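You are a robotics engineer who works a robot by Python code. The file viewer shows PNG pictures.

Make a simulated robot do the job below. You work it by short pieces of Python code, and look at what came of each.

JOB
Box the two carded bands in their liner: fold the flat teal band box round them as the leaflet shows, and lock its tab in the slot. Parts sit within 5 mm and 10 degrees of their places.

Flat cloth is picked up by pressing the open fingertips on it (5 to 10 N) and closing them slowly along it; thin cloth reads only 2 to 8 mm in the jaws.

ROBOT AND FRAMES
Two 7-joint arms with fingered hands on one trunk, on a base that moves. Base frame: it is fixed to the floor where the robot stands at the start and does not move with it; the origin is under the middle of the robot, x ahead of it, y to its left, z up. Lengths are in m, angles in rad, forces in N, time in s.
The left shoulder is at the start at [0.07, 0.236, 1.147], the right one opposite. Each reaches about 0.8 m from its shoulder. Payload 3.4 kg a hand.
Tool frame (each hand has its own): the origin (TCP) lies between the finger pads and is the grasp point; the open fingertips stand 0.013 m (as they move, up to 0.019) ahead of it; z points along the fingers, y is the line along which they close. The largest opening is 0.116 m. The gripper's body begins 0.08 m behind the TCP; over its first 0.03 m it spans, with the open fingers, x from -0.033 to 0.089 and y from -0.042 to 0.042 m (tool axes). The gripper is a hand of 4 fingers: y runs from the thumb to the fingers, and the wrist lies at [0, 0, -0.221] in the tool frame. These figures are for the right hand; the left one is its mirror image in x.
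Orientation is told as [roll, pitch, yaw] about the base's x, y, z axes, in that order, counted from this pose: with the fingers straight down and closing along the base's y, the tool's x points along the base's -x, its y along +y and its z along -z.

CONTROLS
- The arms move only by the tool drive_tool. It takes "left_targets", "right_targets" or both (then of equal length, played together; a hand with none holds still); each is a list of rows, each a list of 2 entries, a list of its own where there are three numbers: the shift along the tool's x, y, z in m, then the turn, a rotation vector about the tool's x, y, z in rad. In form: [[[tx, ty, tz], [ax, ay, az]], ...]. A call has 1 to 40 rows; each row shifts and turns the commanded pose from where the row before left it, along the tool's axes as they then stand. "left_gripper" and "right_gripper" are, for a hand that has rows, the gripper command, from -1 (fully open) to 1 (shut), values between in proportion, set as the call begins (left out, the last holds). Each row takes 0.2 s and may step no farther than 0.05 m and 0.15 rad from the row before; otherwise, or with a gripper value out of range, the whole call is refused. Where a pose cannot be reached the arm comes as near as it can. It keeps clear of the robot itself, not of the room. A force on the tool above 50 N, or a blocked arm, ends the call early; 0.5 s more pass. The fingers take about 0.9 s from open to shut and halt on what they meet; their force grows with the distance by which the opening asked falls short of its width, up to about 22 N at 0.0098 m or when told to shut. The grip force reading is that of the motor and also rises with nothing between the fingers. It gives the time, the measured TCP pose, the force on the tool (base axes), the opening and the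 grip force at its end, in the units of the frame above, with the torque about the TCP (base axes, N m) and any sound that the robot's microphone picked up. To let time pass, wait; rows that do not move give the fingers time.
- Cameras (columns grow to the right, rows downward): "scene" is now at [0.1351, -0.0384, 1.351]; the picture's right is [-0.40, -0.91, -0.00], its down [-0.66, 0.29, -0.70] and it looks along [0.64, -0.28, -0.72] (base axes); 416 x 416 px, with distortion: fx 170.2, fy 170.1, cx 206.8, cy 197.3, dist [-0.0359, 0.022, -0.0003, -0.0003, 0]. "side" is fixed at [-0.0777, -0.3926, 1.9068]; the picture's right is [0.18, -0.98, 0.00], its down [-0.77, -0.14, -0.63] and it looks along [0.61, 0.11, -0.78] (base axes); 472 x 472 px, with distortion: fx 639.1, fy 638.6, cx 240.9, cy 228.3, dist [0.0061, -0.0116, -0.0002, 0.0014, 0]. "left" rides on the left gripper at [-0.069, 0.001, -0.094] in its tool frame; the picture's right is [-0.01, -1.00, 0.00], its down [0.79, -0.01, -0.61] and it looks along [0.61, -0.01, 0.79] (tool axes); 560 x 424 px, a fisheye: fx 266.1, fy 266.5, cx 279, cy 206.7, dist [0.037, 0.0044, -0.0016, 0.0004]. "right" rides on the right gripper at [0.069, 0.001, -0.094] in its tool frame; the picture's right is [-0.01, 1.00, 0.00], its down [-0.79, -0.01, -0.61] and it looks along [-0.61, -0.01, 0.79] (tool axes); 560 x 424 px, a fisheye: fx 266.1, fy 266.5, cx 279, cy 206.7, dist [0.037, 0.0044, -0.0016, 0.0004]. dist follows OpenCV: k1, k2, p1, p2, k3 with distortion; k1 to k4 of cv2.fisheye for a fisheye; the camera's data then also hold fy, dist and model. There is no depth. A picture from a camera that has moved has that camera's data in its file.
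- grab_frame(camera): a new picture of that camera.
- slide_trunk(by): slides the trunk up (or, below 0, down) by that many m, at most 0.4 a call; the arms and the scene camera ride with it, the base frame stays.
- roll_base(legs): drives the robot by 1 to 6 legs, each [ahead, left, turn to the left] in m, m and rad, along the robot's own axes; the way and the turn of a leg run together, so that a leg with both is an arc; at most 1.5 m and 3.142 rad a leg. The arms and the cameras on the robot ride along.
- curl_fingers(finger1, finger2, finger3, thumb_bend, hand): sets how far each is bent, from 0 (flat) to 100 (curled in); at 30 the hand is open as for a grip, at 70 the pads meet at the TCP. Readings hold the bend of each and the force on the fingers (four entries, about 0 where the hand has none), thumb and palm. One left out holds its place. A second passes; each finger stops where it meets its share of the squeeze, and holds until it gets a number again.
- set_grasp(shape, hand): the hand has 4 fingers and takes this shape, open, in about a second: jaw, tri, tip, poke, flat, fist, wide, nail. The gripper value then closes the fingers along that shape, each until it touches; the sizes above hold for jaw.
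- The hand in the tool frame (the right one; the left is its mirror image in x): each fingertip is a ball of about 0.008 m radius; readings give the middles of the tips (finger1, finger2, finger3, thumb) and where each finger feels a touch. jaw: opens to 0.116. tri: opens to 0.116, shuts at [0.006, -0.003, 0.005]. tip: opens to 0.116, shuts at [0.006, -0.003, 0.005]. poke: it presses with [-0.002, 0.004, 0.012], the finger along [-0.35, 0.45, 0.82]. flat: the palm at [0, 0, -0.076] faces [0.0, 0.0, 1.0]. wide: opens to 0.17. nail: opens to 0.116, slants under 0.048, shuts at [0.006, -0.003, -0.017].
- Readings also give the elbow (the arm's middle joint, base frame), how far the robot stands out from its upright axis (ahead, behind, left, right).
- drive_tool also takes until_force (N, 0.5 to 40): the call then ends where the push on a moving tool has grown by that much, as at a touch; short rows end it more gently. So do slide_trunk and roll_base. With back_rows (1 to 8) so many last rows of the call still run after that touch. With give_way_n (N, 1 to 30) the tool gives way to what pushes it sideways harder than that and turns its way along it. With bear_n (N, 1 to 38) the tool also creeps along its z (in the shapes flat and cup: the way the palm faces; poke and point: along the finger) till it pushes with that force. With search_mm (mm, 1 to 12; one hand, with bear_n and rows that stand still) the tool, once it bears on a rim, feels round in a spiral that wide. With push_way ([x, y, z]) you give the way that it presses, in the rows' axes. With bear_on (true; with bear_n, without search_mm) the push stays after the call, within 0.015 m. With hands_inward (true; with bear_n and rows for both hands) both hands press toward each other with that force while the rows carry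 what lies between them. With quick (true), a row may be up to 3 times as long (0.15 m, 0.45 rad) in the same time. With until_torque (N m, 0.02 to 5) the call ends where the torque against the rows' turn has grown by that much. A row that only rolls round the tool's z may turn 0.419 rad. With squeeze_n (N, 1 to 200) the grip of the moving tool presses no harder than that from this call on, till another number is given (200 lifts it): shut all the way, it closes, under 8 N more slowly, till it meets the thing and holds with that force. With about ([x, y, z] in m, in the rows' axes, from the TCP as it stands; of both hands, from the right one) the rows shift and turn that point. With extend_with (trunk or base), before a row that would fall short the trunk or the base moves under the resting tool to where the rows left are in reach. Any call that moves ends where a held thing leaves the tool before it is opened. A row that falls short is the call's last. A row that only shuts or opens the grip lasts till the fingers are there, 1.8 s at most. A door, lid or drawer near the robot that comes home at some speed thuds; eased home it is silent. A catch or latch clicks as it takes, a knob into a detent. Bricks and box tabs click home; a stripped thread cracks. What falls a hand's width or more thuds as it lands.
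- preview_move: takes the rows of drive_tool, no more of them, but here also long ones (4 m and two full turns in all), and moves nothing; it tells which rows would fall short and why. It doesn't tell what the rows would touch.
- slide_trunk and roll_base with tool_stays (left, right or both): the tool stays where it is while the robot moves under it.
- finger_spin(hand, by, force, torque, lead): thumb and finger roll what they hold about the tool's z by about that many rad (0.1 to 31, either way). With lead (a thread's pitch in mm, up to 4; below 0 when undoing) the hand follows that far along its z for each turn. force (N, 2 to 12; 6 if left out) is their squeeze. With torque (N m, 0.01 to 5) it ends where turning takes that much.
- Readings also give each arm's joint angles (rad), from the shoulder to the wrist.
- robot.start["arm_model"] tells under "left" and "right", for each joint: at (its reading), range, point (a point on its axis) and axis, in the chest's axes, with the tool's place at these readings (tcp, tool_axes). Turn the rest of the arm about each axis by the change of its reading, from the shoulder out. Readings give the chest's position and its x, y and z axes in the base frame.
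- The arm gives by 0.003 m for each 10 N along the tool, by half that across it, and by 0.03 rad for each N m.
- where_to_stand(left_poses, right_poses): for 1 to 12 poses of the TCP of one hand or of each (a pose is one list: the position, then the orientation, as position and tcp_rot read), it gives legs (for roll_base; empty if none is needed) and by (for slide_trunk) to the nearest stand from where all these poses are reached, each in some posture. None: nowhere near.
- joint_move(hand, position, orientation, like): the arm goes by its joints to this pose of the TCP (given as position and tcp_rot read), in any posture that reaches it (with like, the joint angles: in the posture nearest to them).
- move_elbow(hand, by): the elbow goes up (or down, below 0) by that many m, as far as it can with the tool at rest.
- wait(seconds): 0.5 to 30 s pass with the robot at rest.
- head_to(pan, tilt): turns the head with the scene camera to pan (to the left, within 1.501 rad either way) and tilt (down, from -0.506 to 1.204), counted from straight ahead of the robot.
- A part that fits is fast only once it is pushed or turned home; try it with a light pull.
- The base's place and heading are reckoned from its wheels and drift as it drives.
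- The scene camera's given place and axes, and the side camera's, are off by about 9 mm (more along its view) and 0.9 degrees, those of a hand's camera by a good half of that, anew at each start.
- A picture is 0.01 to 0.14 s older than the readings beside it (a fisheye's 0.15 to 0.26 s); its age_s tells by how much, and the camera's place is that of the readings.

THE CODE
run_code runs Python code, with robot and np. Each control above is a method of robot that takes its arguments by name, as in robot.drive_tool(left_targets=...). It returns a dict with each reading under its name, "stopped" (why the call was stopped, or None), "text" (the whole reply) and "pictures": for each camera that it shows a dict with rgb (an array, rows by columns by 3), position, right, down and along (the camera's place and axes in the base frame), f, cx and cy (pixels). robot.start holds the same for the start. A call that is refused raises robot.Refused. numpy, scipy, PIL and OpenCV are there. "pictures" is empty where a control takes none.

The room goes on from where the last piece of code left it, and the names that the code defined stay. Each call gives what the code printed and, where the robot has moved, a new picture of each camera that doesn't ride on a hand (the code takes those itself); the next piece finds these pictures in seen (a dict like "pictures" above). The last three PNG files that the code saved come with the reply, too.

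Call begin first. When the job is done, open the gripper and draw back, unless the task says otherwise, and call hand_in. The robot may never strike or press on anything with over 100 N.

Request:
begin()

```text
The code runs in /workdir/runs/start0.
t: 0.0
left_position: [0.4119, -0.0129, 1.1236]
left_tcp_rot: [0.003, 0.0, -0.001]
left_contact_force: [0.5, 0.5, -1.1]
left_torque: [-0.01, 0.02, -0.02]
left_finger_gap: 0.116
left_finger_force: 0.0
left_shape: jaw
left_bend: [30.0, 30.0, 30.0, 30.0]
left_finger forces: [0.0, 0.1, 0.0, 0.0, 0.0, 0.0]
left_fingertips: [[-0.0191, 0.0659, 0.0046], [0.0188, 0.0664, 0.0049], [0.0187, -0.0665, 0.0048], [-0.0187, -0.0662, 0.0057]]
left_joint angles: [1.815, 0.176, -1.222, 1.487, -1.347, 1.97, -0.173]
left_elbow: [0.335, 0.2617, 1.2228]
right_position: [0.349, -0.4498, 1.0528]
right_tcp_rot: [0.0, 0.003, 0.001]
right_contact_force: [0.3, 0.6, 0.3]
right_torque: [0.0, 0.0, 0.0]
right_finger_gap: 0.1159
right_finger_force: 0.2
right_shape: jaw
right_bend: [30.0, 30.0, 30.0, 30.0]
right_finger forces: [0.0, 0.1, 0.0, 0.1, 0.0, 0.0]
right_fingertips: [[0.0189, 0.0663, 0.0051], [-0.0182, 0.0656, 0.0043], [-0.0193, -0.0661, 0.0048], [0.0188, -0.0659, 0.0049]]
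right_joint angles: [-0.723, 1.485, 1.178, 1.953, -1.457, 2.014, 1.906]
right_elbow: [0.0818, -0.5129, 1.1413]
trunk travel left (down, up): [-0.654, 0.286]
robot x, y, heading: [-0.0004, -0.0007, -0.0]
stands out: [0.507, 0.263, 0.323, 0.572]
chest position: [0.0029, -0.0021, 1.1475]
chest axes: [[1.0, 0.0, -0.0022], [0.0, 1.0, 0.0017], [0.0022, -0.0017, 1.0]]
head pan, tilt: [-0.415, 0.798]
at 0 s; pictures: scene, side
```

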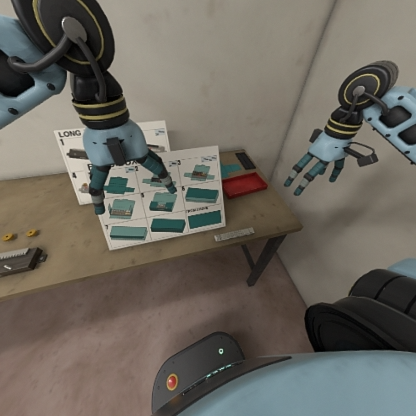

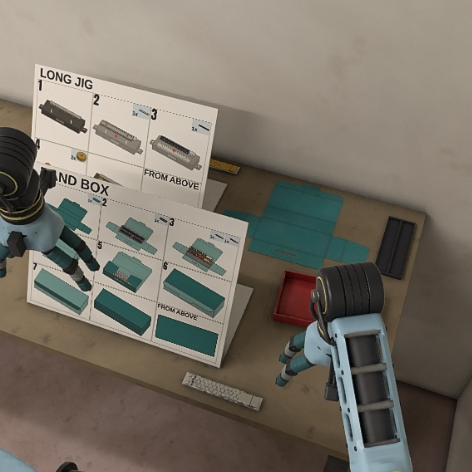

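```python
import numpy as np, cv2
from PIL import Image
print(robot.start.keys())
for k,v in robot.start.items():
    if k not in('pictures',): print(k, v if k!='text' else '')
def save(p,name,s=2):
    im=Image.fromarray(p['rgb'].astype(np.uint8)); im=im.resize((int(im.width*s),int(im.height*s)),Image.LANCZOS); im.save(name)
for c in ['left','right','side']:
    r=robot.grab_frame(camera=c)
    p=r['pictures'][c]
    print({k:v for k,v in p.items() if k!='rgb'})
    save(p,c+'.png')
```

```text
dict_keys(['stopped', 'text', 't', 'left_position', 'left_tcp_rot', 'left_contact_force', 'left_torque', 'left_finger_gap', 'left_finger_force', 'left_shape', 'left_bend', 'left_finger forces', 'left_fingertips', 'left_joint angles', 'left_elbow', 'right_position', 'right_tcp_rot', 'right_contact_force', 'right_torque', 'right_finger_gap', 'right_finger_force', 'right_shape', 'right_bend', 'right_finger forces', 'right_fingertips', 'right_joint angles', 'right_elbow', 'trunk travel left (down, up)', 'robot x, y, heading', 'stands out', 'chest position', 'chest axes', 'head pan, tilt', 'pictures', 'arm_model'])
stopped None
text 
t 0.0
left_position [0.4119, -0.0129, 1.1236]
left_tcp_rot [0.003, 0.0, -0.001]
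left_contact_force [0.5, 0.5, -1.1]
left_torque [-0.01, 0.02, -0.02]
left_finger_gap 0.116
left_finger_force 0.0
left_shape jaw
left_bend [30.0, 30.0, 30.0, 30.0]
left_finger forces [0.0, 0.1, 0.0, 0.0, 0.0, 0.0]
left_fingertips [[-0.0191, 0.0659, 0.0046], [0.0188, 0.0664, 0.0049], [0.0187, -0.0665, 0.0048], [-0.0187, -0.0662, 0.0057]]
left_joint angles [1.815, 0.176, -1.222, 1.487, -1.347, 1.97, -0.173]
left_elbow [0.335, 0.2617, 1.2228]
right_position [0.349, -0.4498, 1.0528]
right_tcp_rot [0.0, 0.003, 0.001]
right_contact_force [0.3, 0.6, 0.3]
right_torque [0.0, 0.0, 0.0]
right_finger_gap 0.1159
right_finger_force 0.2
right_shape jaw
right_bend [30.0, 30.0, 30.0, 30.0]
right_finger forces [0.0, 0.1, 0.0, 0.1, 0.0, 0.0]
right_fingertips [[0.0189, 0.0663, 0.0051], [-0.0182, 0.0656, 0.0043], [-0.0193, -0.0661, 0.0048], [0.0188, -0.0659, 0.0049]]
right_joint angles [-0.723, 1.485, 1.178, 1.953, -1.457, 2.014, 1.906]
right_elbow [0.0818, -0.5129, 1.1413]
trunk travel left (down, up) [-0.654, 0.286]
robot x, y, heading [-0.0004, -0.0007, -0.0]
stands out [0.507, 0.263, 0.323, 0.572]
chest position [0.0029, -0.0021, 1.1475]
chest axes [[1.0, 0.0, -0.0022], [0.0, 1.0, 0.0017], [0.0022, -0.0017, 1.0]]
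head pan, tilt [-0.415, 0.798]
arm_model {'left': {'at': [1.81427, 0.1761, -1.22191, 1.48702, -1.34809, 1.97083, -0.17261], 'range': [[-1.15192, 2.96706], [-0.40143, 2.56563], [-2.56563, 2.56563], [0.03491, 2.51327], [-2.86234, 2.86234], [-2.00713, 2.00713], [-3.00197, 3.00197]], 'point': [[0.0674, 0.1711, 0.0], [0.0674, 0.238, -0.0002], [0.1458, 0.2524, 0.0195], [0.3308, 0.2595, 0.076], [0.3731, 0.1787, 0.12], [0.4053, -0.0084, 0.2009], [0.4056, -0.0085, 0.1459]], 'axis': [[0.0, -1.0, 0.0017], [-0.2433, 0.0016, 0.9699], [-0.9549, -0.1756, -0.2393], [0.2868, -0.338, -0.8964], [-0.1563, 0.9067, -0.3919], [0.9852, 0.1716, 0.0041], [-0.0045, 0.002, 1.0]], 'slides': [False, False, False, False, False, False, False], 'tcp': [0.4063, -0.0089, -0.0206], 'tool_axes': [[-1.0, 0.0002, -0.0045], [0.0002, 1.0, -0.002], [0.0045, -0.002, -1.0]]}, 'right': {'at': [-0.72274, 1.48562, 1.17792, 1.95302, -1.45718, 2.01376, 1.9059], 'range': [[-1.15192, 2.96706], [-0.40143, 2.56563], [-2.56563, 2.56563], [0.03491, 2.51327], [-2.86234, 2.86234], [-2.00713, 2.00713], [-3.00197, 3.00197]], 'point': [[0.0674, -0.1673, 0.0005], [0.0674, -0.2342, 0.0006], [0.0628, -0.316, -0.0045], [0.0777, -0.509, -0.0038], [0.1685, -0.5072, 0.0411], [0.3442, -0.4454, 0.1299], [0.3444, -0.4456, 0.0749]], 'axis': [[0.0, -1.0, 0.0017], [-0.7515, 0.0011, 0.6598], [-0.0561, -0.9965, -0.0623], [-0.4425, -0.0311, 0.8962], [0.8514, 0.2994, 0.4307], [-0.3301, 0.9439, -0.0036], [0.0034, -0.0027, -1.0]], 'slides': [False, False, False, False, False, False, False], 'tcp': [0.345, -0.446, -0.0915], 'tool_axes': [[-1.0, -0.0013, -0.0034], [-0.0013, 1.0, -0.0027], [0.0034, -0.0027, -1.0]]}}
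{'position': array([ 0.4797, -0.0111,  1.2189]), 'right': array([ 0.0084, -1.    , -0.001 ]), 'down': array([-0.7956, -0.0074,  0.6059]), 'along': array([-0.6059, -0.0043, -0.7955]), 'f': 266.1, 'cx': 279.0, 'cy': 206.7, 'fy': 266.5, 'dist': array([ 0.037 ,  0.0044, -0.0016,  0.0004]), 'model': 'fisheye', 'age_s': 0.217}
{'position': array([ 0.2809, -0.4509,  1.1463]), 'right': array([ 8.3e-03,  1.0e+00, -3.0e-04]), 'down': array([ 0.7963, -0.0064,  0.6049]), 'along': array([ 0.6049, -0.0052, -0.7963]), 'f': 266.1, 'cx': 279.0, 'cy': 206.7, 'fy': 266.5, 'dist': array([ 0.037 ,  0.0044, -0.0016,  0.0004]), 'model': 'fisheye', 'age_s': 0.177}
{'position': array([-0.0777, -0.3926,  1.9068]), 'right': array([ 0.1837, -0.983 ,  0.    ]), 'down': array([-0.7671, -0.1433, -0.6253]), 'along': array([ 0.6146,  0.1148, -0.7804]), 'f': 639.1, 'cx': 240.9, 'cy': 228.3, 'fy': 638.6, 'dist': array([ 0.0061, -0.0116, -0.0002,  0.0014,  0.    ]), 'model': 'radial', 'age_s': 0.076}
at 0 s; pictures: left.png, right.png, side.png
```

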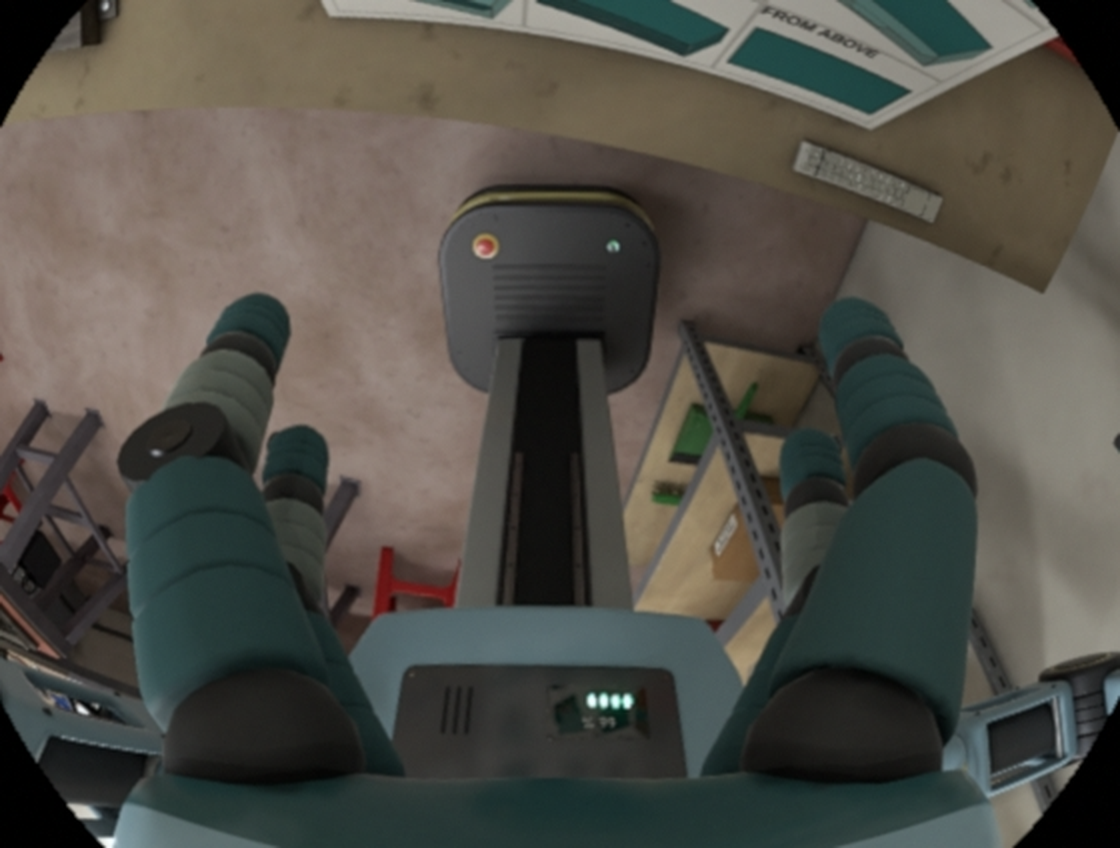

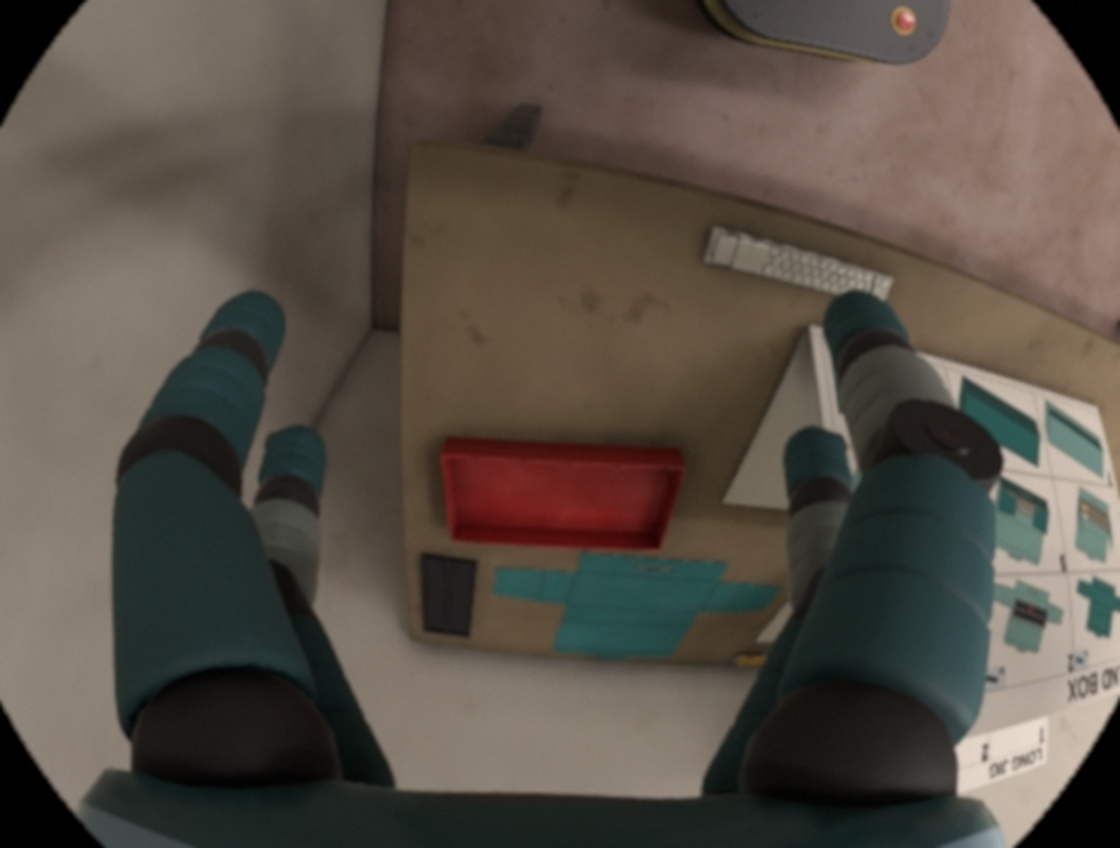

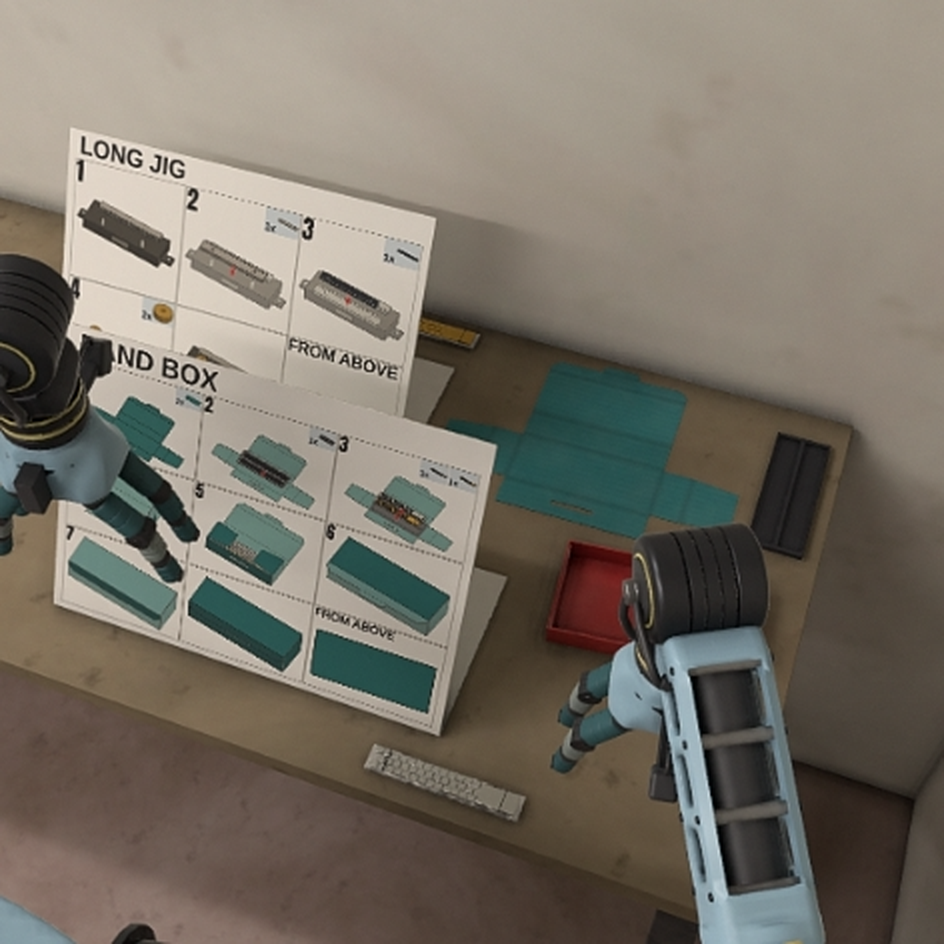

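```python
from scipy.spatial.transform import Rotation as Rot
from PIL import ImageDraw
np.set_printoptions(precision=4,suppress=True,linewidth=150)
def KD(p):
    return np.array([[p['f'],0,p['cx']],[0,p.get('fy',p['f']),p['cy']],[0,0,1.]]),np.array(p['dist'],float)
def camR(p):
    R=np.array([p['right'],p['down'],p['along']],float).T
    u,s,vt=np.linalg.svd(R); return u@vt
def ray(p,uv):
    K,D=KD(p); uv=np.array(uv,float).reshape(-1,1,2)
    if p['model']=='fisheye': n=cv2.fisheye.undistortPoints(uv,K,D)
    else: n=cv2.undistortPoints(uv,K,D)
    n=n.reshape(-1,2); d=np.c_[n,np.ones(len(n))]@camR(p).T
    return d/np.linalg.norm(d,axis=1,keepdims=True)
def proj(p,X):
    K,D=KD(p); X=np.array(X,float).reshape(-1,3); c=(X-p['position'])@camR(p)
    if p['model']=='fisheye':
        r=np.hypot(c[:,0],c[:,1]); th=np.arctan2(r,c[:,2]); td=th*(1+D[0]*th**2+D[1]*th**4+D[2]*th**6+D[3]*th**8)
        s=td/np.maximum(r,1e-9); return np.c_[K[0,0]*c[:,0]*s+K[0,2],K[1,1]*c[:,1]*s+K[1,2]]
    return cv2.projectPoints(c.reshape(-1,1,3),np.zeros(3),np.zeros(3),K,D)[0].reshape(-1,2)
def onz(p,uv,z):
    d=ray(p,uv); o=np.array(p['position']); return o+d*((z-o[2])/d[:,2])[:,None]
def tri(*obs):
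    A=np.zeros((3,3));b=np.zeros(3);L=[]
    for p,uv in obs:
        d=ray(p,uv)[0];o=np.array(p['position']);M=np.eye(3)-np.outer(d,d);A+=M;b+=M@o;L.append((M,o))
    x=np.linalg.solve(A,b); return x,[round(float(np.linalg.norm(M@(x-o))),4) for M,o in L]
def grab(c): return robot.grab_frame(camera=c)['pictures'][c]
def crop(p,name,box,s=4):
    im=Image.fromarray(p['rgb'].astype(np.uint8)).crop(box); im=im.resize((int(im.width*s),int(im.height*s)),Image.BICUBIC); im.save(name)
S0=grab('side');R0=grab('right');L0=grab('left');C0=grab('scene')
print('table corner far right',tri((S0,(426,213)),(R0,(206,320))))
print('red tray corner near-left',tri((S0,(273,319)),(R0,(341,225))))
print('white band right end',tri((S0,(261,404)),(R0,(354,122)),(L0,(468,105))))
print('leaflet bottom right',tri((S0,(220,367)),(R0,(407,163)),(L0,(435,64))))
print('table near right corner',tri((R0,(207,71)),(L0,(522,146)),(C0,(303,228))))
crop(S0,'a.png',(20,160,260,380),4.5)
save(C0,'b.png',2.5)
```

```text
table corner far right (array([ 0.8899, -0.6346,  0.8233]), [0.0078, 0.0078])
red tray corner near-left (array([ 0.588 , -0.3385,  0.7909]), [0.0056, 0.0056])
white band right end (array([ 0.3961, -0.3462,  0.806 ]), [0.0052, 0.0043, 0.0015])
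leaflet bottom right (array([ 0.4539, -0.2566,  0.8096]), [0.0036, 0.002, 0.0017])
table near right corner (array([ 0.3287, -0.5447,  0.7911]), [0.0006, 0.0065, 0.0068])
at 0 s; pictures: a.png, b.png
```

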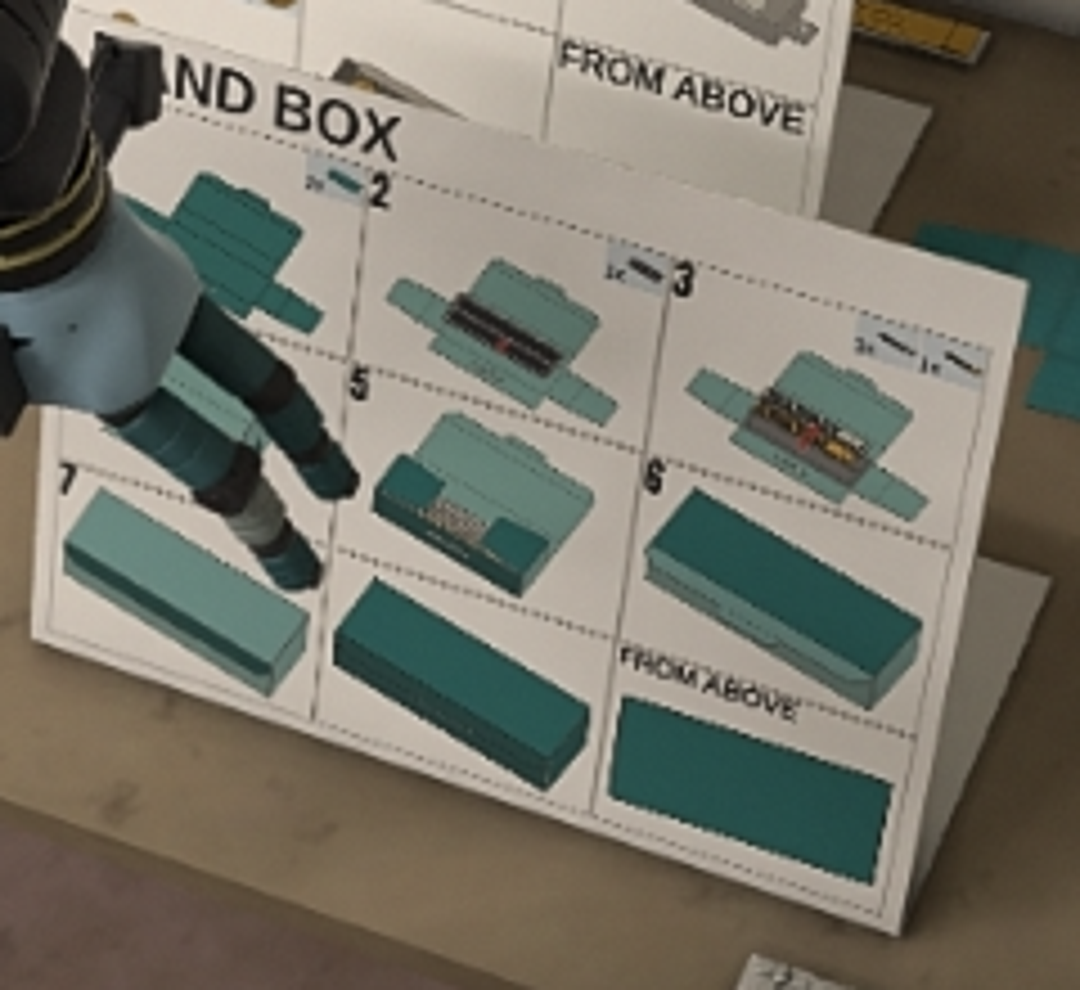

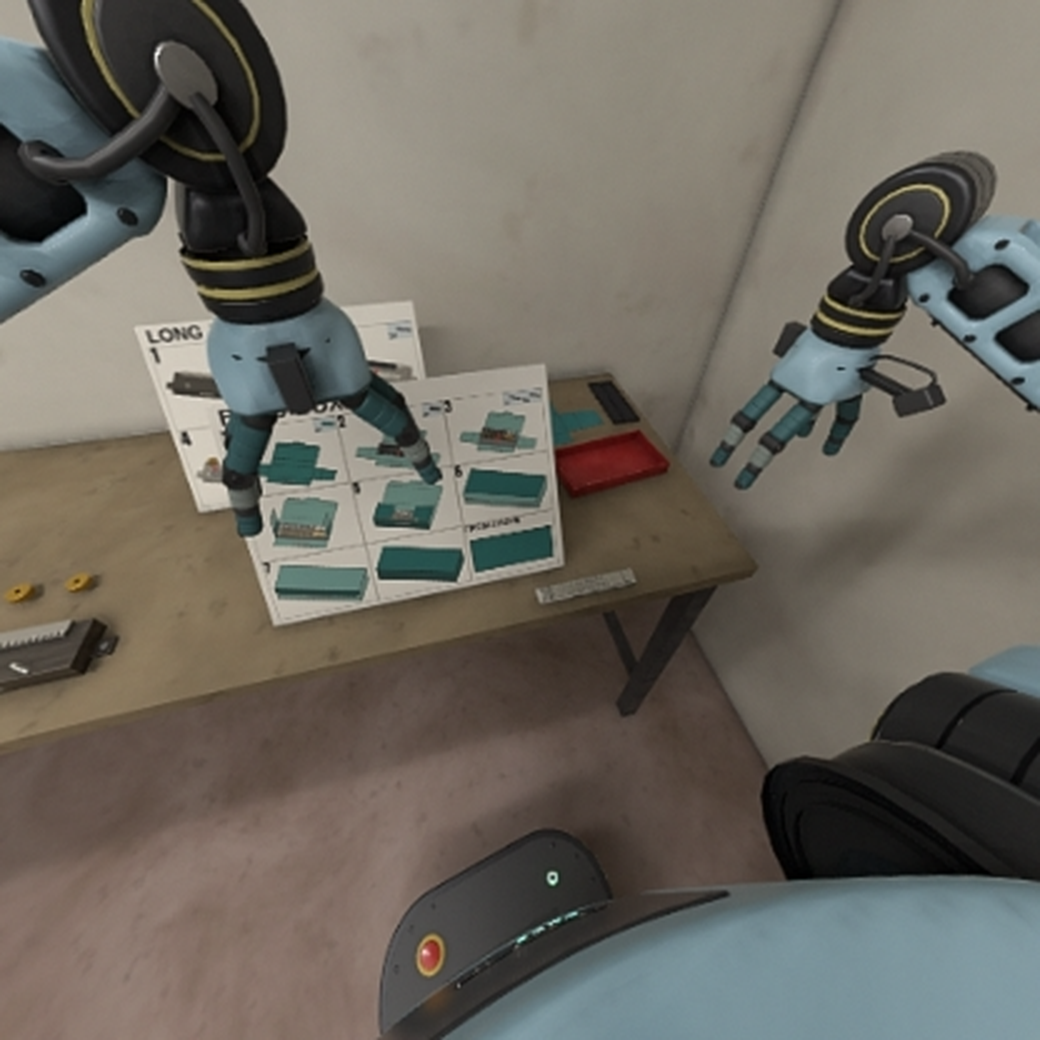

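```python
RD=np.diag([-1.,1,-1])
def RPY(r,p,y): return Rot.from_euler('xyz',[r,p,y]).as_matrix()@RD
def toRPY(R): return Rot.from_matrix(R@RD).as_euler('xyz')
ST=dict(robot.start)
def upd(r):
    for k,v in r.items():
        if k!='pictures': ST[k]=v
    return r
def pose(h): return np.array(ST[h+'_position'],float),RPY(*ST[h+'_tcp_rot'])
def mkrows(p0,R0,wps,step=0.03,astep=0.12,n=None):
    rows=[];p=p0.copy();R=R0.copy()
    for (p1,R1) in wps:
        p1=np.array(p1,float); R1=R if R1 is None else R1
        rv=Rot.from_matrix(R.T@R1).as_rotvec()
        k=n or max(1,int(np.ceil(max(np.linalg.norm(p1-p)/step,np.linalg.norm(rv)/astep)-1e-9)))
        dp=(p1-p)/k; dR=Rot.from_rotvec(rv/k).as_matrix()
        for i in range(k):
            rows.append([(R.T@dp).tolist(),(rv/k).tolist()]); R=R@dR; p=p+dp
    return rows
def show(h,r=None):
    print(h,'t',ST['t'],'p',ST[h+'_position'],'rot',ST[h+'_tcp_rot'],'F',ST[h+'_contact_force'],'gap',ST[h+'_finger_gap'],'ff',ST[h+'_finger_force'],'stop',ST.get('stopped'))
    if r is not None:
        for k in r:
            if 'sound' in k or 'heard' in k: print(k,r[k])
def path(h,wps,step=0.03,astep=0.12,grip=None,quiet=False,**kw):
    p,R=pose(h); rows=mkrows(p,R,wps,step,astep)
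    r=None
    for i in range(0,len(rows),40):
        a={h+'_targets':rows[i:i+40]}
        if grip is not None: a[h+'_gripper']=grip
        r=upd(robot.drive_tool(**a,**kw))
        if r['stopped']: break
    if not quiet: show(h,r)
    return r
def go(h,p,R=None,**kw): return path(h,[(p,R)],**kw)
def prev(h,wps):
    p,R=pose(h); rows=mkrows(p,R,wps,0.1,0.3)
    r=robot.preview_move(**{h+'_targets':rows}); print(r['text']); return r
r=go('left',[0.36,0.28,1.16],RPY(0,0,0.0))
print(r['text'])
prev('right',[([0.33,-0.10,1.08],RPY(0,-0.4,0))])
```

```text
left t 3.4 p [0.3603, 0.2817, 1.1599] rot [-0.006, 0.001, 0.0] F [0.9, 0.0, 0.6] gap 0.116 ff 0.0 stop None
t: 3.4
left_position: [0.3603, 0.2817, 1.1599]
left_tcp_rot: [-0.006, 0.001, 0.0]
left_contact_force: [0.9, 0.0, 0.6]
left_torque: [0.01, 0.01, -0.01]
left_finger_gap: 0.116
left_finger_force: 0.0
left_shape: jaw
left_bend: [30.0, 30.0, 30.0, 30.0]
left_finger forces: [0.0, 0.1, 0.0, 0.0, 0.0, 0.0]
left_fingertips: [[-0.0191, 0.0659, 0.0046], [0.0188, 0.0664, 0.0049], [0.0187, -0.0665, 0.0048], [-0.0187, -0.0662, 0.0057]]
left_joint angles: [2.327, 1.161, -1.649, 1.941, -1.031, 2.012, -0.679]
left_elbow: [0.1718, 0.4755, 1.2347]
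right_position: [0.3502, -0.4483, 1.0532]
right_tcp_rot: [0.002, 0.003, 0.001]
right_contact_force: [-0.6, -0.7, -0.1]
right_torque: [-0.01, -0.02, -0.01]
right_finger_gap: 0.1159
right_finger_force: 0.0
right_shape: jaw
right_bend: [30.0, 30.0, 30.0, 30.0]
right_finger forces: [0.0, 0.0, 0.0, 0.1, 0.1, 0.0]
right_fingertips: [[0.0189, 0.0663, 0.0051], [-0.0182, 0.0656, 0.0043], [-0.0193, -0.0661, 0.0048], [0.0188, -0.0659, 0.0049]]
right_joint angles: [-0.723, 1.489, 1.176, 1.948, -1.456, 2.014, 1.904]
right_elbow: [0.0821, -0.511, 1.1422]
left joints allow a turn about the tool's z of: [2.269, -3.84]
trunk travel left (down, up): [-0.654, 0.286]
robot x, y, heading: [-0.0004, -0.0007, -0.0]
stands out: [0.455, 0.263, 0.541, 0.57]
chest position: [0.0028, -0.0001, 1.146]
chest axes: [[1.0, 0.0, -0.0017], [0.0, 1.0, 0.0005], [0.0017, -0.0005, 1.0]]
head pan, tilt: [-0.415, 0.798]
every row is in reach
right fingertips at the last pose, as now bent (base frame): [[0.313, -0.034, 1.067], [0.348, -0.034, 1.082], [0.348, -0.166, 1.082], [0.313, -0.166, 1.067]]
at 3 s; pictures: scene, side
```

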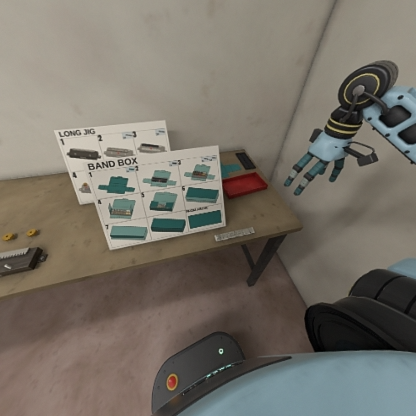

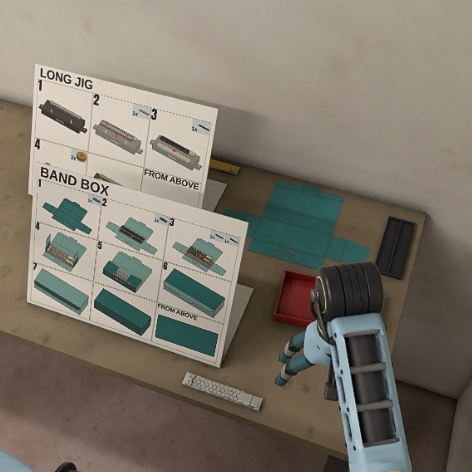

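```python
S1=seen['side'];C1=seen['scene']
for n,a,b in [('TL',(38,164),(84,160)),('TR',(248,222),(218,146)),('BR',(220,367),(226,226)),('BL',(27,303),(109,250)),('jigTL',(35,64),(54,130)),('jigTR',(218,108),(165,120))]:
    print(n,tri((S1,a),(C1,b)))
print('blank',onz(S1,[(277,181),(343,197),(322,268),(248,248),(369,247),(364,262),(224,211)],0.8))
print('liner',onz(S1,[(389,217),(415,223),(402,279),(376,273)],0.81))
print('yellow',onz(S1,[(239,167),(236,173),(211,162)],0.8))
print('tray',onz(S1,[(285,271),(273,319)],0.82))
crop(S1,'a.png',(20,160,260,380),4.5)
```

```text
TL (array([0.6532, 0.1176, 1.0796]), [0.0009, 0.0009])
TR (array([ 0.5979, -0.28  ,  1.0642]), [0.0034, 0.0034])
BR (array([ 0.4486, -0.2544,  0.8107]), [0.0023, 0.0023])
BL (array([0.521 , 0.1599, 0.8063]), [0.0016, 0.0016])
jigTL (array([0.9332, 0.2368, 1.0748]), [0.0, 0.0])
jigTR (array([ 0.8731, -0.1696,  1.0686]), [0.0012, 0.0012])
blank [[ 0.9503 -0.2871  0.8   ]
 [ 0.9284 -0.4443  0.8   ]
 [ 0.7197 -0.4179  0.8   ]
 [ 0.7431 -0.2549  0.8   ]
 [ 0.7939 -0.512   0.8   ]
 [ 0.7517 -0.504   0.8   ]
 [ 0.8364 -0.1828  0.8   ]]
liner [[ 0.8785 -0.5496  0.81  ]
 [ 0.8716 -0.6067  0.81  ]
 [ 0.7152 -0.5828  0.81  ]
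 [ 0.7205 -0.5293  0.81  ]]
yellow [[ 0.9789 -0.1905  0.8   ]
 [ 0.9581 -0.1872  0.8   ]
 [ 0.983  -0.1208  0.8   ]]
tray [[ 0.6837 -0.3431  0.82  ]
 [ 0.5661 -0.3361  0.82  ]]
at 3 s; pictures: a.png
```

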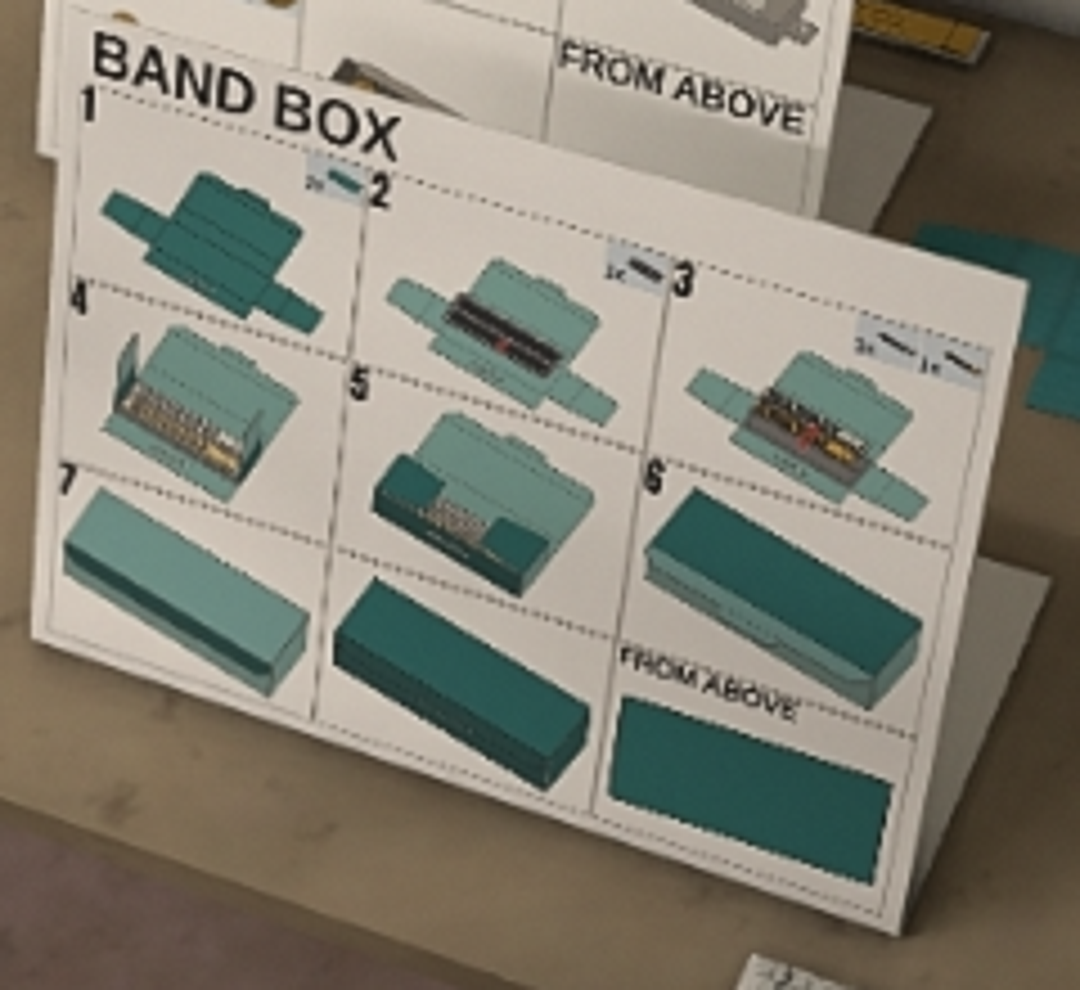

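```python
TL=np.array([0.6532,0.1176,1.075]);TR=np.array([0.595,-0.28,1.068]);BR=np.array([0.4486,-0.2544,0.808]);BL=np.array([0.515,0.155,0.806])
def lp(u,v): return (1-v)*((1-u)*TL+u*TR)+v*((1-u)*BL+u*BR)
nl=np.cross(BL-TL,TR-TL); nl/=np.linalg.norm(nl); print(nl)
CAM={'right':np.array([0.069,0.001,-0.094]),'left':np.array([-0.069,0.001,-0.094])}
Rl=RPY(0,-0.4,-0.16)
def viewpanel(u,v,d=0.18):
    c=lp(u,v)+nl*d; p=c-Rl@CAM['right']; return p
def panelimg(p,u,v,name,du=0.2,dv=0.2,W=1000):
    H=int(W*dv*0.3/(du*0.41))
    U,V=np.meshgrid(np.linspace(u-du,u+du,W),np.linspace(v-dv,v+dv,H))
    X=lp(U.reshape(-1,1),V.reshape(-1,1)); uv=proj(p,X).reshape(H,W,2).astype(np.float32)
    im=cv2.remap(p['rgb'].astype(np.uint8),uv[...,0],uv[...,1],cv2.INTER_CUBIC); Image.fromarray(im).save(name)
print(viewpanel(0.83,0.26))
path('right',[([0.36,-0.35,1.08],RPY(0,-0.2,-0.1)),(viewpanel(0.83,0.26),Rl)])
PAN={}
for i,u in zip([3,2,1],[0.82,0.5,0.18]):
    go('right',viewpanel(u,0.26),Rl); robot.wait(seconds=0.5)
    PAN[i]=grab('right'); panelimg(PAN[i],u,0.26,f'p{i}.png')
```

```text
[-0.8762  0.12    0.4668]
[ 0.5082 -0.2006  1.0255]
right t 7.1 p [0.506, -0.2004, 1.0257] rot [0.0, -0.401, -0.158] F [0.7, -0.3, -0.4] gap 0.1159 ff 0.0 stop None
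right t 7.8 p [0.5101, -0.1959, 1.0266] rot [0.0, -0.401, -0.158] F [-0.6, 0.3, 1.1] gap 0.1159 ff 0.1 stop None
right t 9.7 p [0.5192, -0.1035, 1.0247] rot [0.0, -0.401, -0.16] F [0.7, 0.2, -0.3] gap 0.1159 ff 0.1 stop None
right t 10.5 p [0.5197, -0.1034, 1.0245] rot [0.0, -0.401, -0.158] F [0.4, 0.0, 0.6] gap 0.1159 ff 0.2 stop None
at 11 s; pictures: scene, side, p3.png, p2.png, p1.png
```

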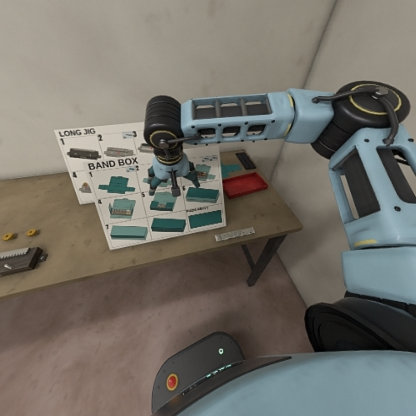

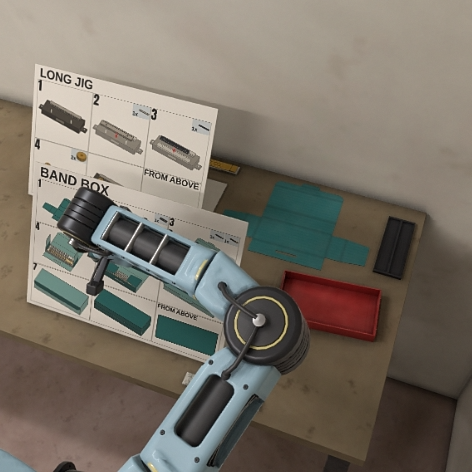

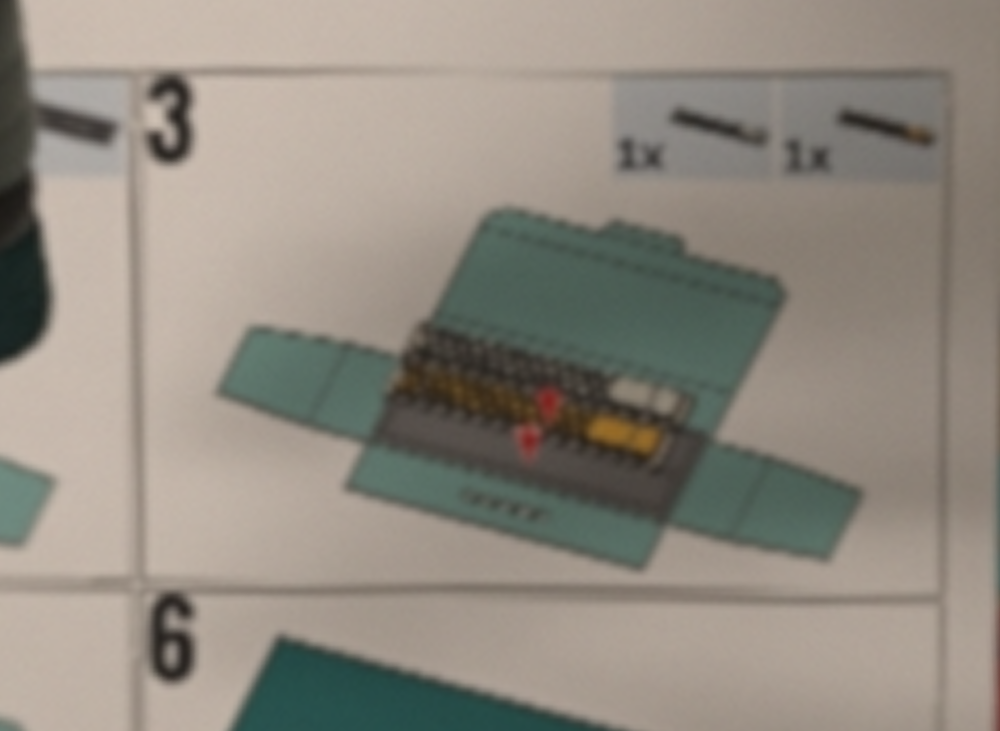

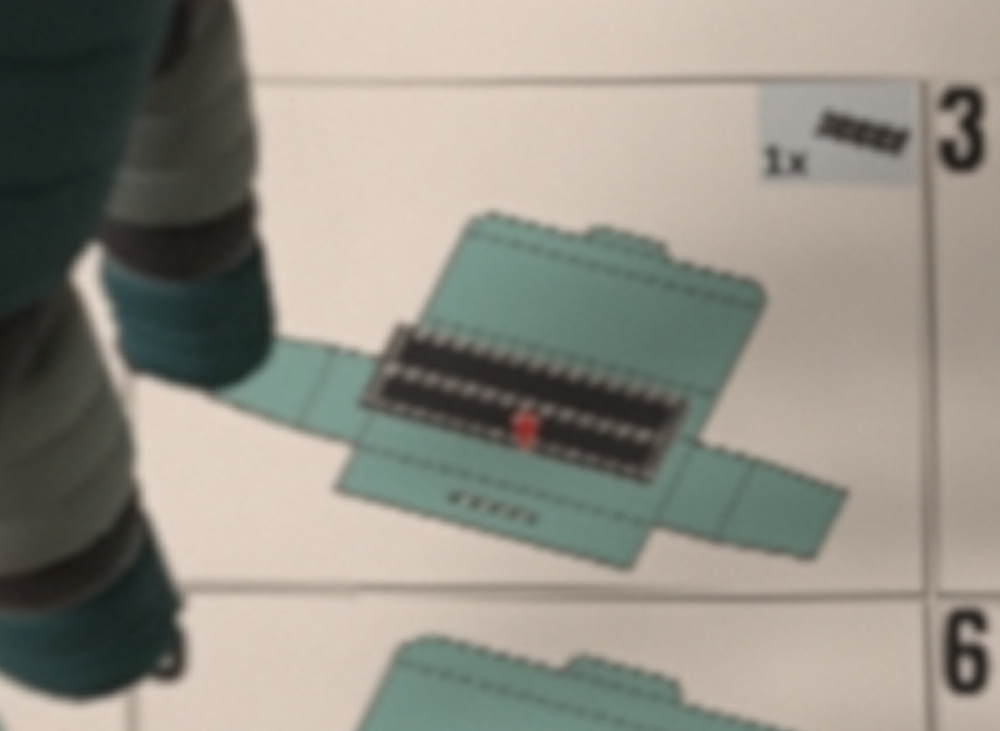

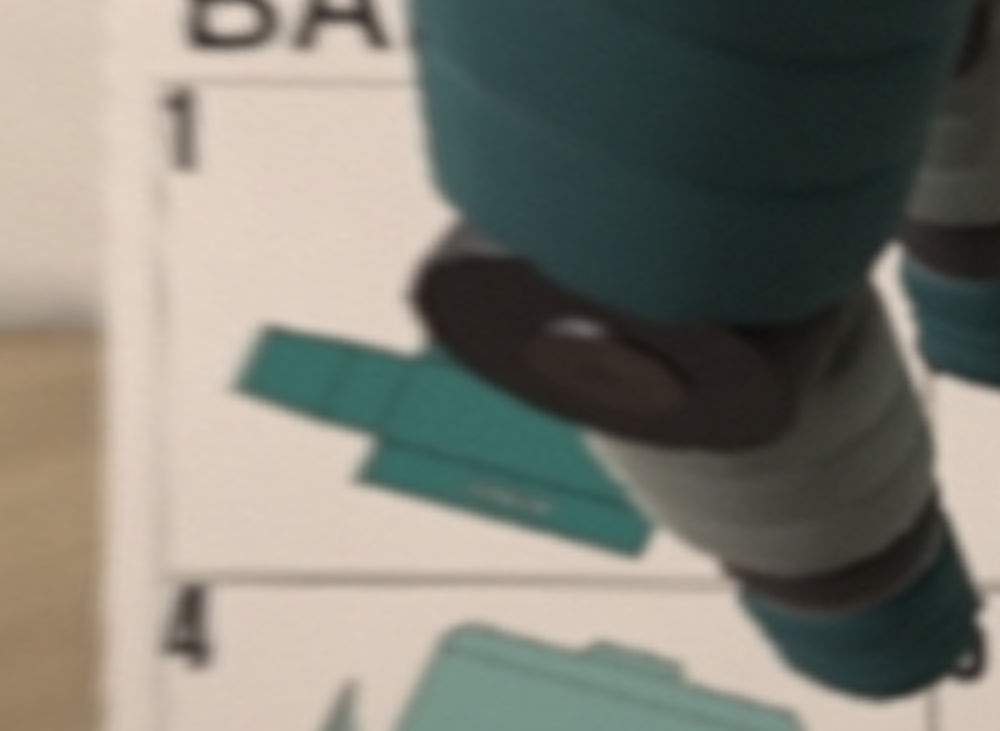

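```python
print(ST['text'])
go('right',viewpanel(0.82,0.55),Rl); robot.wait(seconds=0.5)
PAN[6]=grab('right'); panelimg(PAN[6],0.82,0.55,'p6.png')
r=go('right',viewpanel(0.5,0.55),Rl); robot.wait(seconds=0.5)
PAN[5]=grab('right'); panelimg(PAN[5],0.5,0.55,'p5.png')
print(r['text'])
```

```text
t: 10.5
left_position: [0.3586, 0.2834, 1.161]
left_tcp_rot: [-0.006, 0.001, 0.0]
left_contact_force: [0.2, 0.1, -0.4]
left_torque: [-0.01, 0.0, 0.01]
left_finger_gap: 0.116
left_finger_force: 0.0
left_shape: jaw
left_bend: [30.0, 30.0, 30.0, 30.0]
left_finger forces: [0.0, 0.0, 0.0, 0.0, 0.0, 0.0]
left_fingertips: [[-0.0191, 0.0659, 0.0046], [0.0188, 0.0664, 0.0049], [0.0187, -0.0665, 0.0048], [-0.0187, -0.0662, 0.0057]]
left_joint angles: [2.33, 1.162, -1.648, 1.941, -1.03, 2.016, -0.677]
left_elbow: [0.1689, 0.473, 1.2356]
right_position: [0.5197, -0.1034, 1.0245]
right_tcp_rot: [0.0, -0.401, -0.158]
right_contact_force: [0.4, 0.0, 0.6]
right_torque: [0.0, 0.03, 0.01]
right_finger_gap: 0.1159
right_finger_force: 0.2
right_shape: jaw
right_bend: [30.0, 30.0, 30.0, 30.0]
right_finger forces: [0.0, 0.0, 0.0, 0.0, 0.0, 0.1]
right_fingertips: [[0.0189, 0.0663, 0.0051], [-0.0182, 0.0656, 0.0043], [-0.0193, -0.0661, 0.0048], [0.0188, -0.0659, 0.0049]]
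right_joint angles: [-1.147, 2.559, 1.351, 1.822, -1.623, 1.422, 2.964]
right_elbow: [0.2968, -0.3627, 1.2393]
right hand out of reach, approached as far as the arm can: row 1 (row 1: joint 1, 2 at its end (1 is at the shoulder); short by 0.028 m and 0.0 rad)
right joints allow a turn about the tool's z of: [0.0, -5.934]
trunk travel left (down, up): [-0.654, 0.286]
robot x, y, heading: [-0.0004, -0.0007, -0.0]
stands out: [0.562, 0.263, 0.543, 0.428]
chest position: [0.002, -0.0003, 1.146]
chest axes: [[1.0, 0.0, -0.0025], [0.0, 1.0, -0.0007], [0.0025, 0.0007, 1.0]]
head pan, tilt: [-0.415, 0.798]
right t 12.6 p [0.4684, -0.19, 0.9523] rot [0.0, -0.401, -0.158] F [0.4, 0.4, 0.2] gap 0.1159 ff 0.0 stop None
right t 13.8 p [0.4703, -0.1826, 0.9527] rot [0.0, -0.401, -0.16] F [-0.4, -0.2, 0.0] gap 0.1159 ff 0.1 stop None
t: 13.8
left_position: [0.3589, 0.2832, 1.1609]
left_tcp_rot: [-0.006, 0.001, -0.002]
left_contact_force: [-0.2, 0.4, 0.6]
left_torque: [-0.01, 0.0, 0.01]
left_finger_gap: 0.116
left_finger_force: 0.0
left_shape: jaw
left_bend: [30.0, 30.0, 30.0, 30.0]
left_finger forces: [0.0, 0.0, 0.1, 0.1, 0.0, 0.1]
left_fingertips: [[-0.0191, 0.0659, 0.0046], [0.0188, 0.0664, 0.0049], [0.0187, -0.0665, 0.0048], [-0.0187, -0.0662, 0.0057]]
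left_joint angles: [2.328, 1.164, -1.649, 1.943, -1.031, 2.014, -0.679]
left_elbow: [0.1694, 0.4777, 1.2364]
right_position: [0.4703, -0.1826, 0.9527]
right_tcp_rot: [0.0, -0.401, -0.16]
right_contact_force: [-0.4, -0.2, 0.0]
right_torque: [0.02, 0.0, 0.0]
right_finger_gap: 0.1159
right_finger_force: 0.1
right_shape: jaw
right_bend: [30.0, 30.0, 30.0, 30.0]
right_finger forces: [0.1, 0.0, 0.0, 0.0, 0.0, 0.0]
right_fingertips: [[0.0189, 0.0663, 0.0051], [-0.0182, 0.0656, 0.0043], [-0.0193, -0.0661, 0.0048], [0.0188, -0.0659, 0.0049]]
right_joint angles: [-1.147, 2.231, 1.155, 2.176, -1.806, 1.3, 3.021]
right_elbow: [0.2446, -0.4345, 1.2165]
right hand out of reach, approached as far as the arm can: row 1 (row 1: joint 1, 7 at its end (1 is at the shoulder); short by 0.018 m and 0.0 rad)
right joints allow a turn about the tool's z of: [0.0, -5.934]
trunk travel left (down, up): [-0.654, 0.286]
robot x, y, heading: [-0.0004, -0.0007, -0.0]
stands out: [0.511, 0.263, 0.543, 0.505]
chest position: [0.0027, 0.0013, 1.1471]
chest axes: [[1.0, 0.0, -0.0024], [0.0, 1.0, -0.0006], [0.0024, 0.0006, 1.0]]
head pan, tilt: [-0.415, 0.798]
at 14 s; pictures: scene, side, p6.png, p5.png
```

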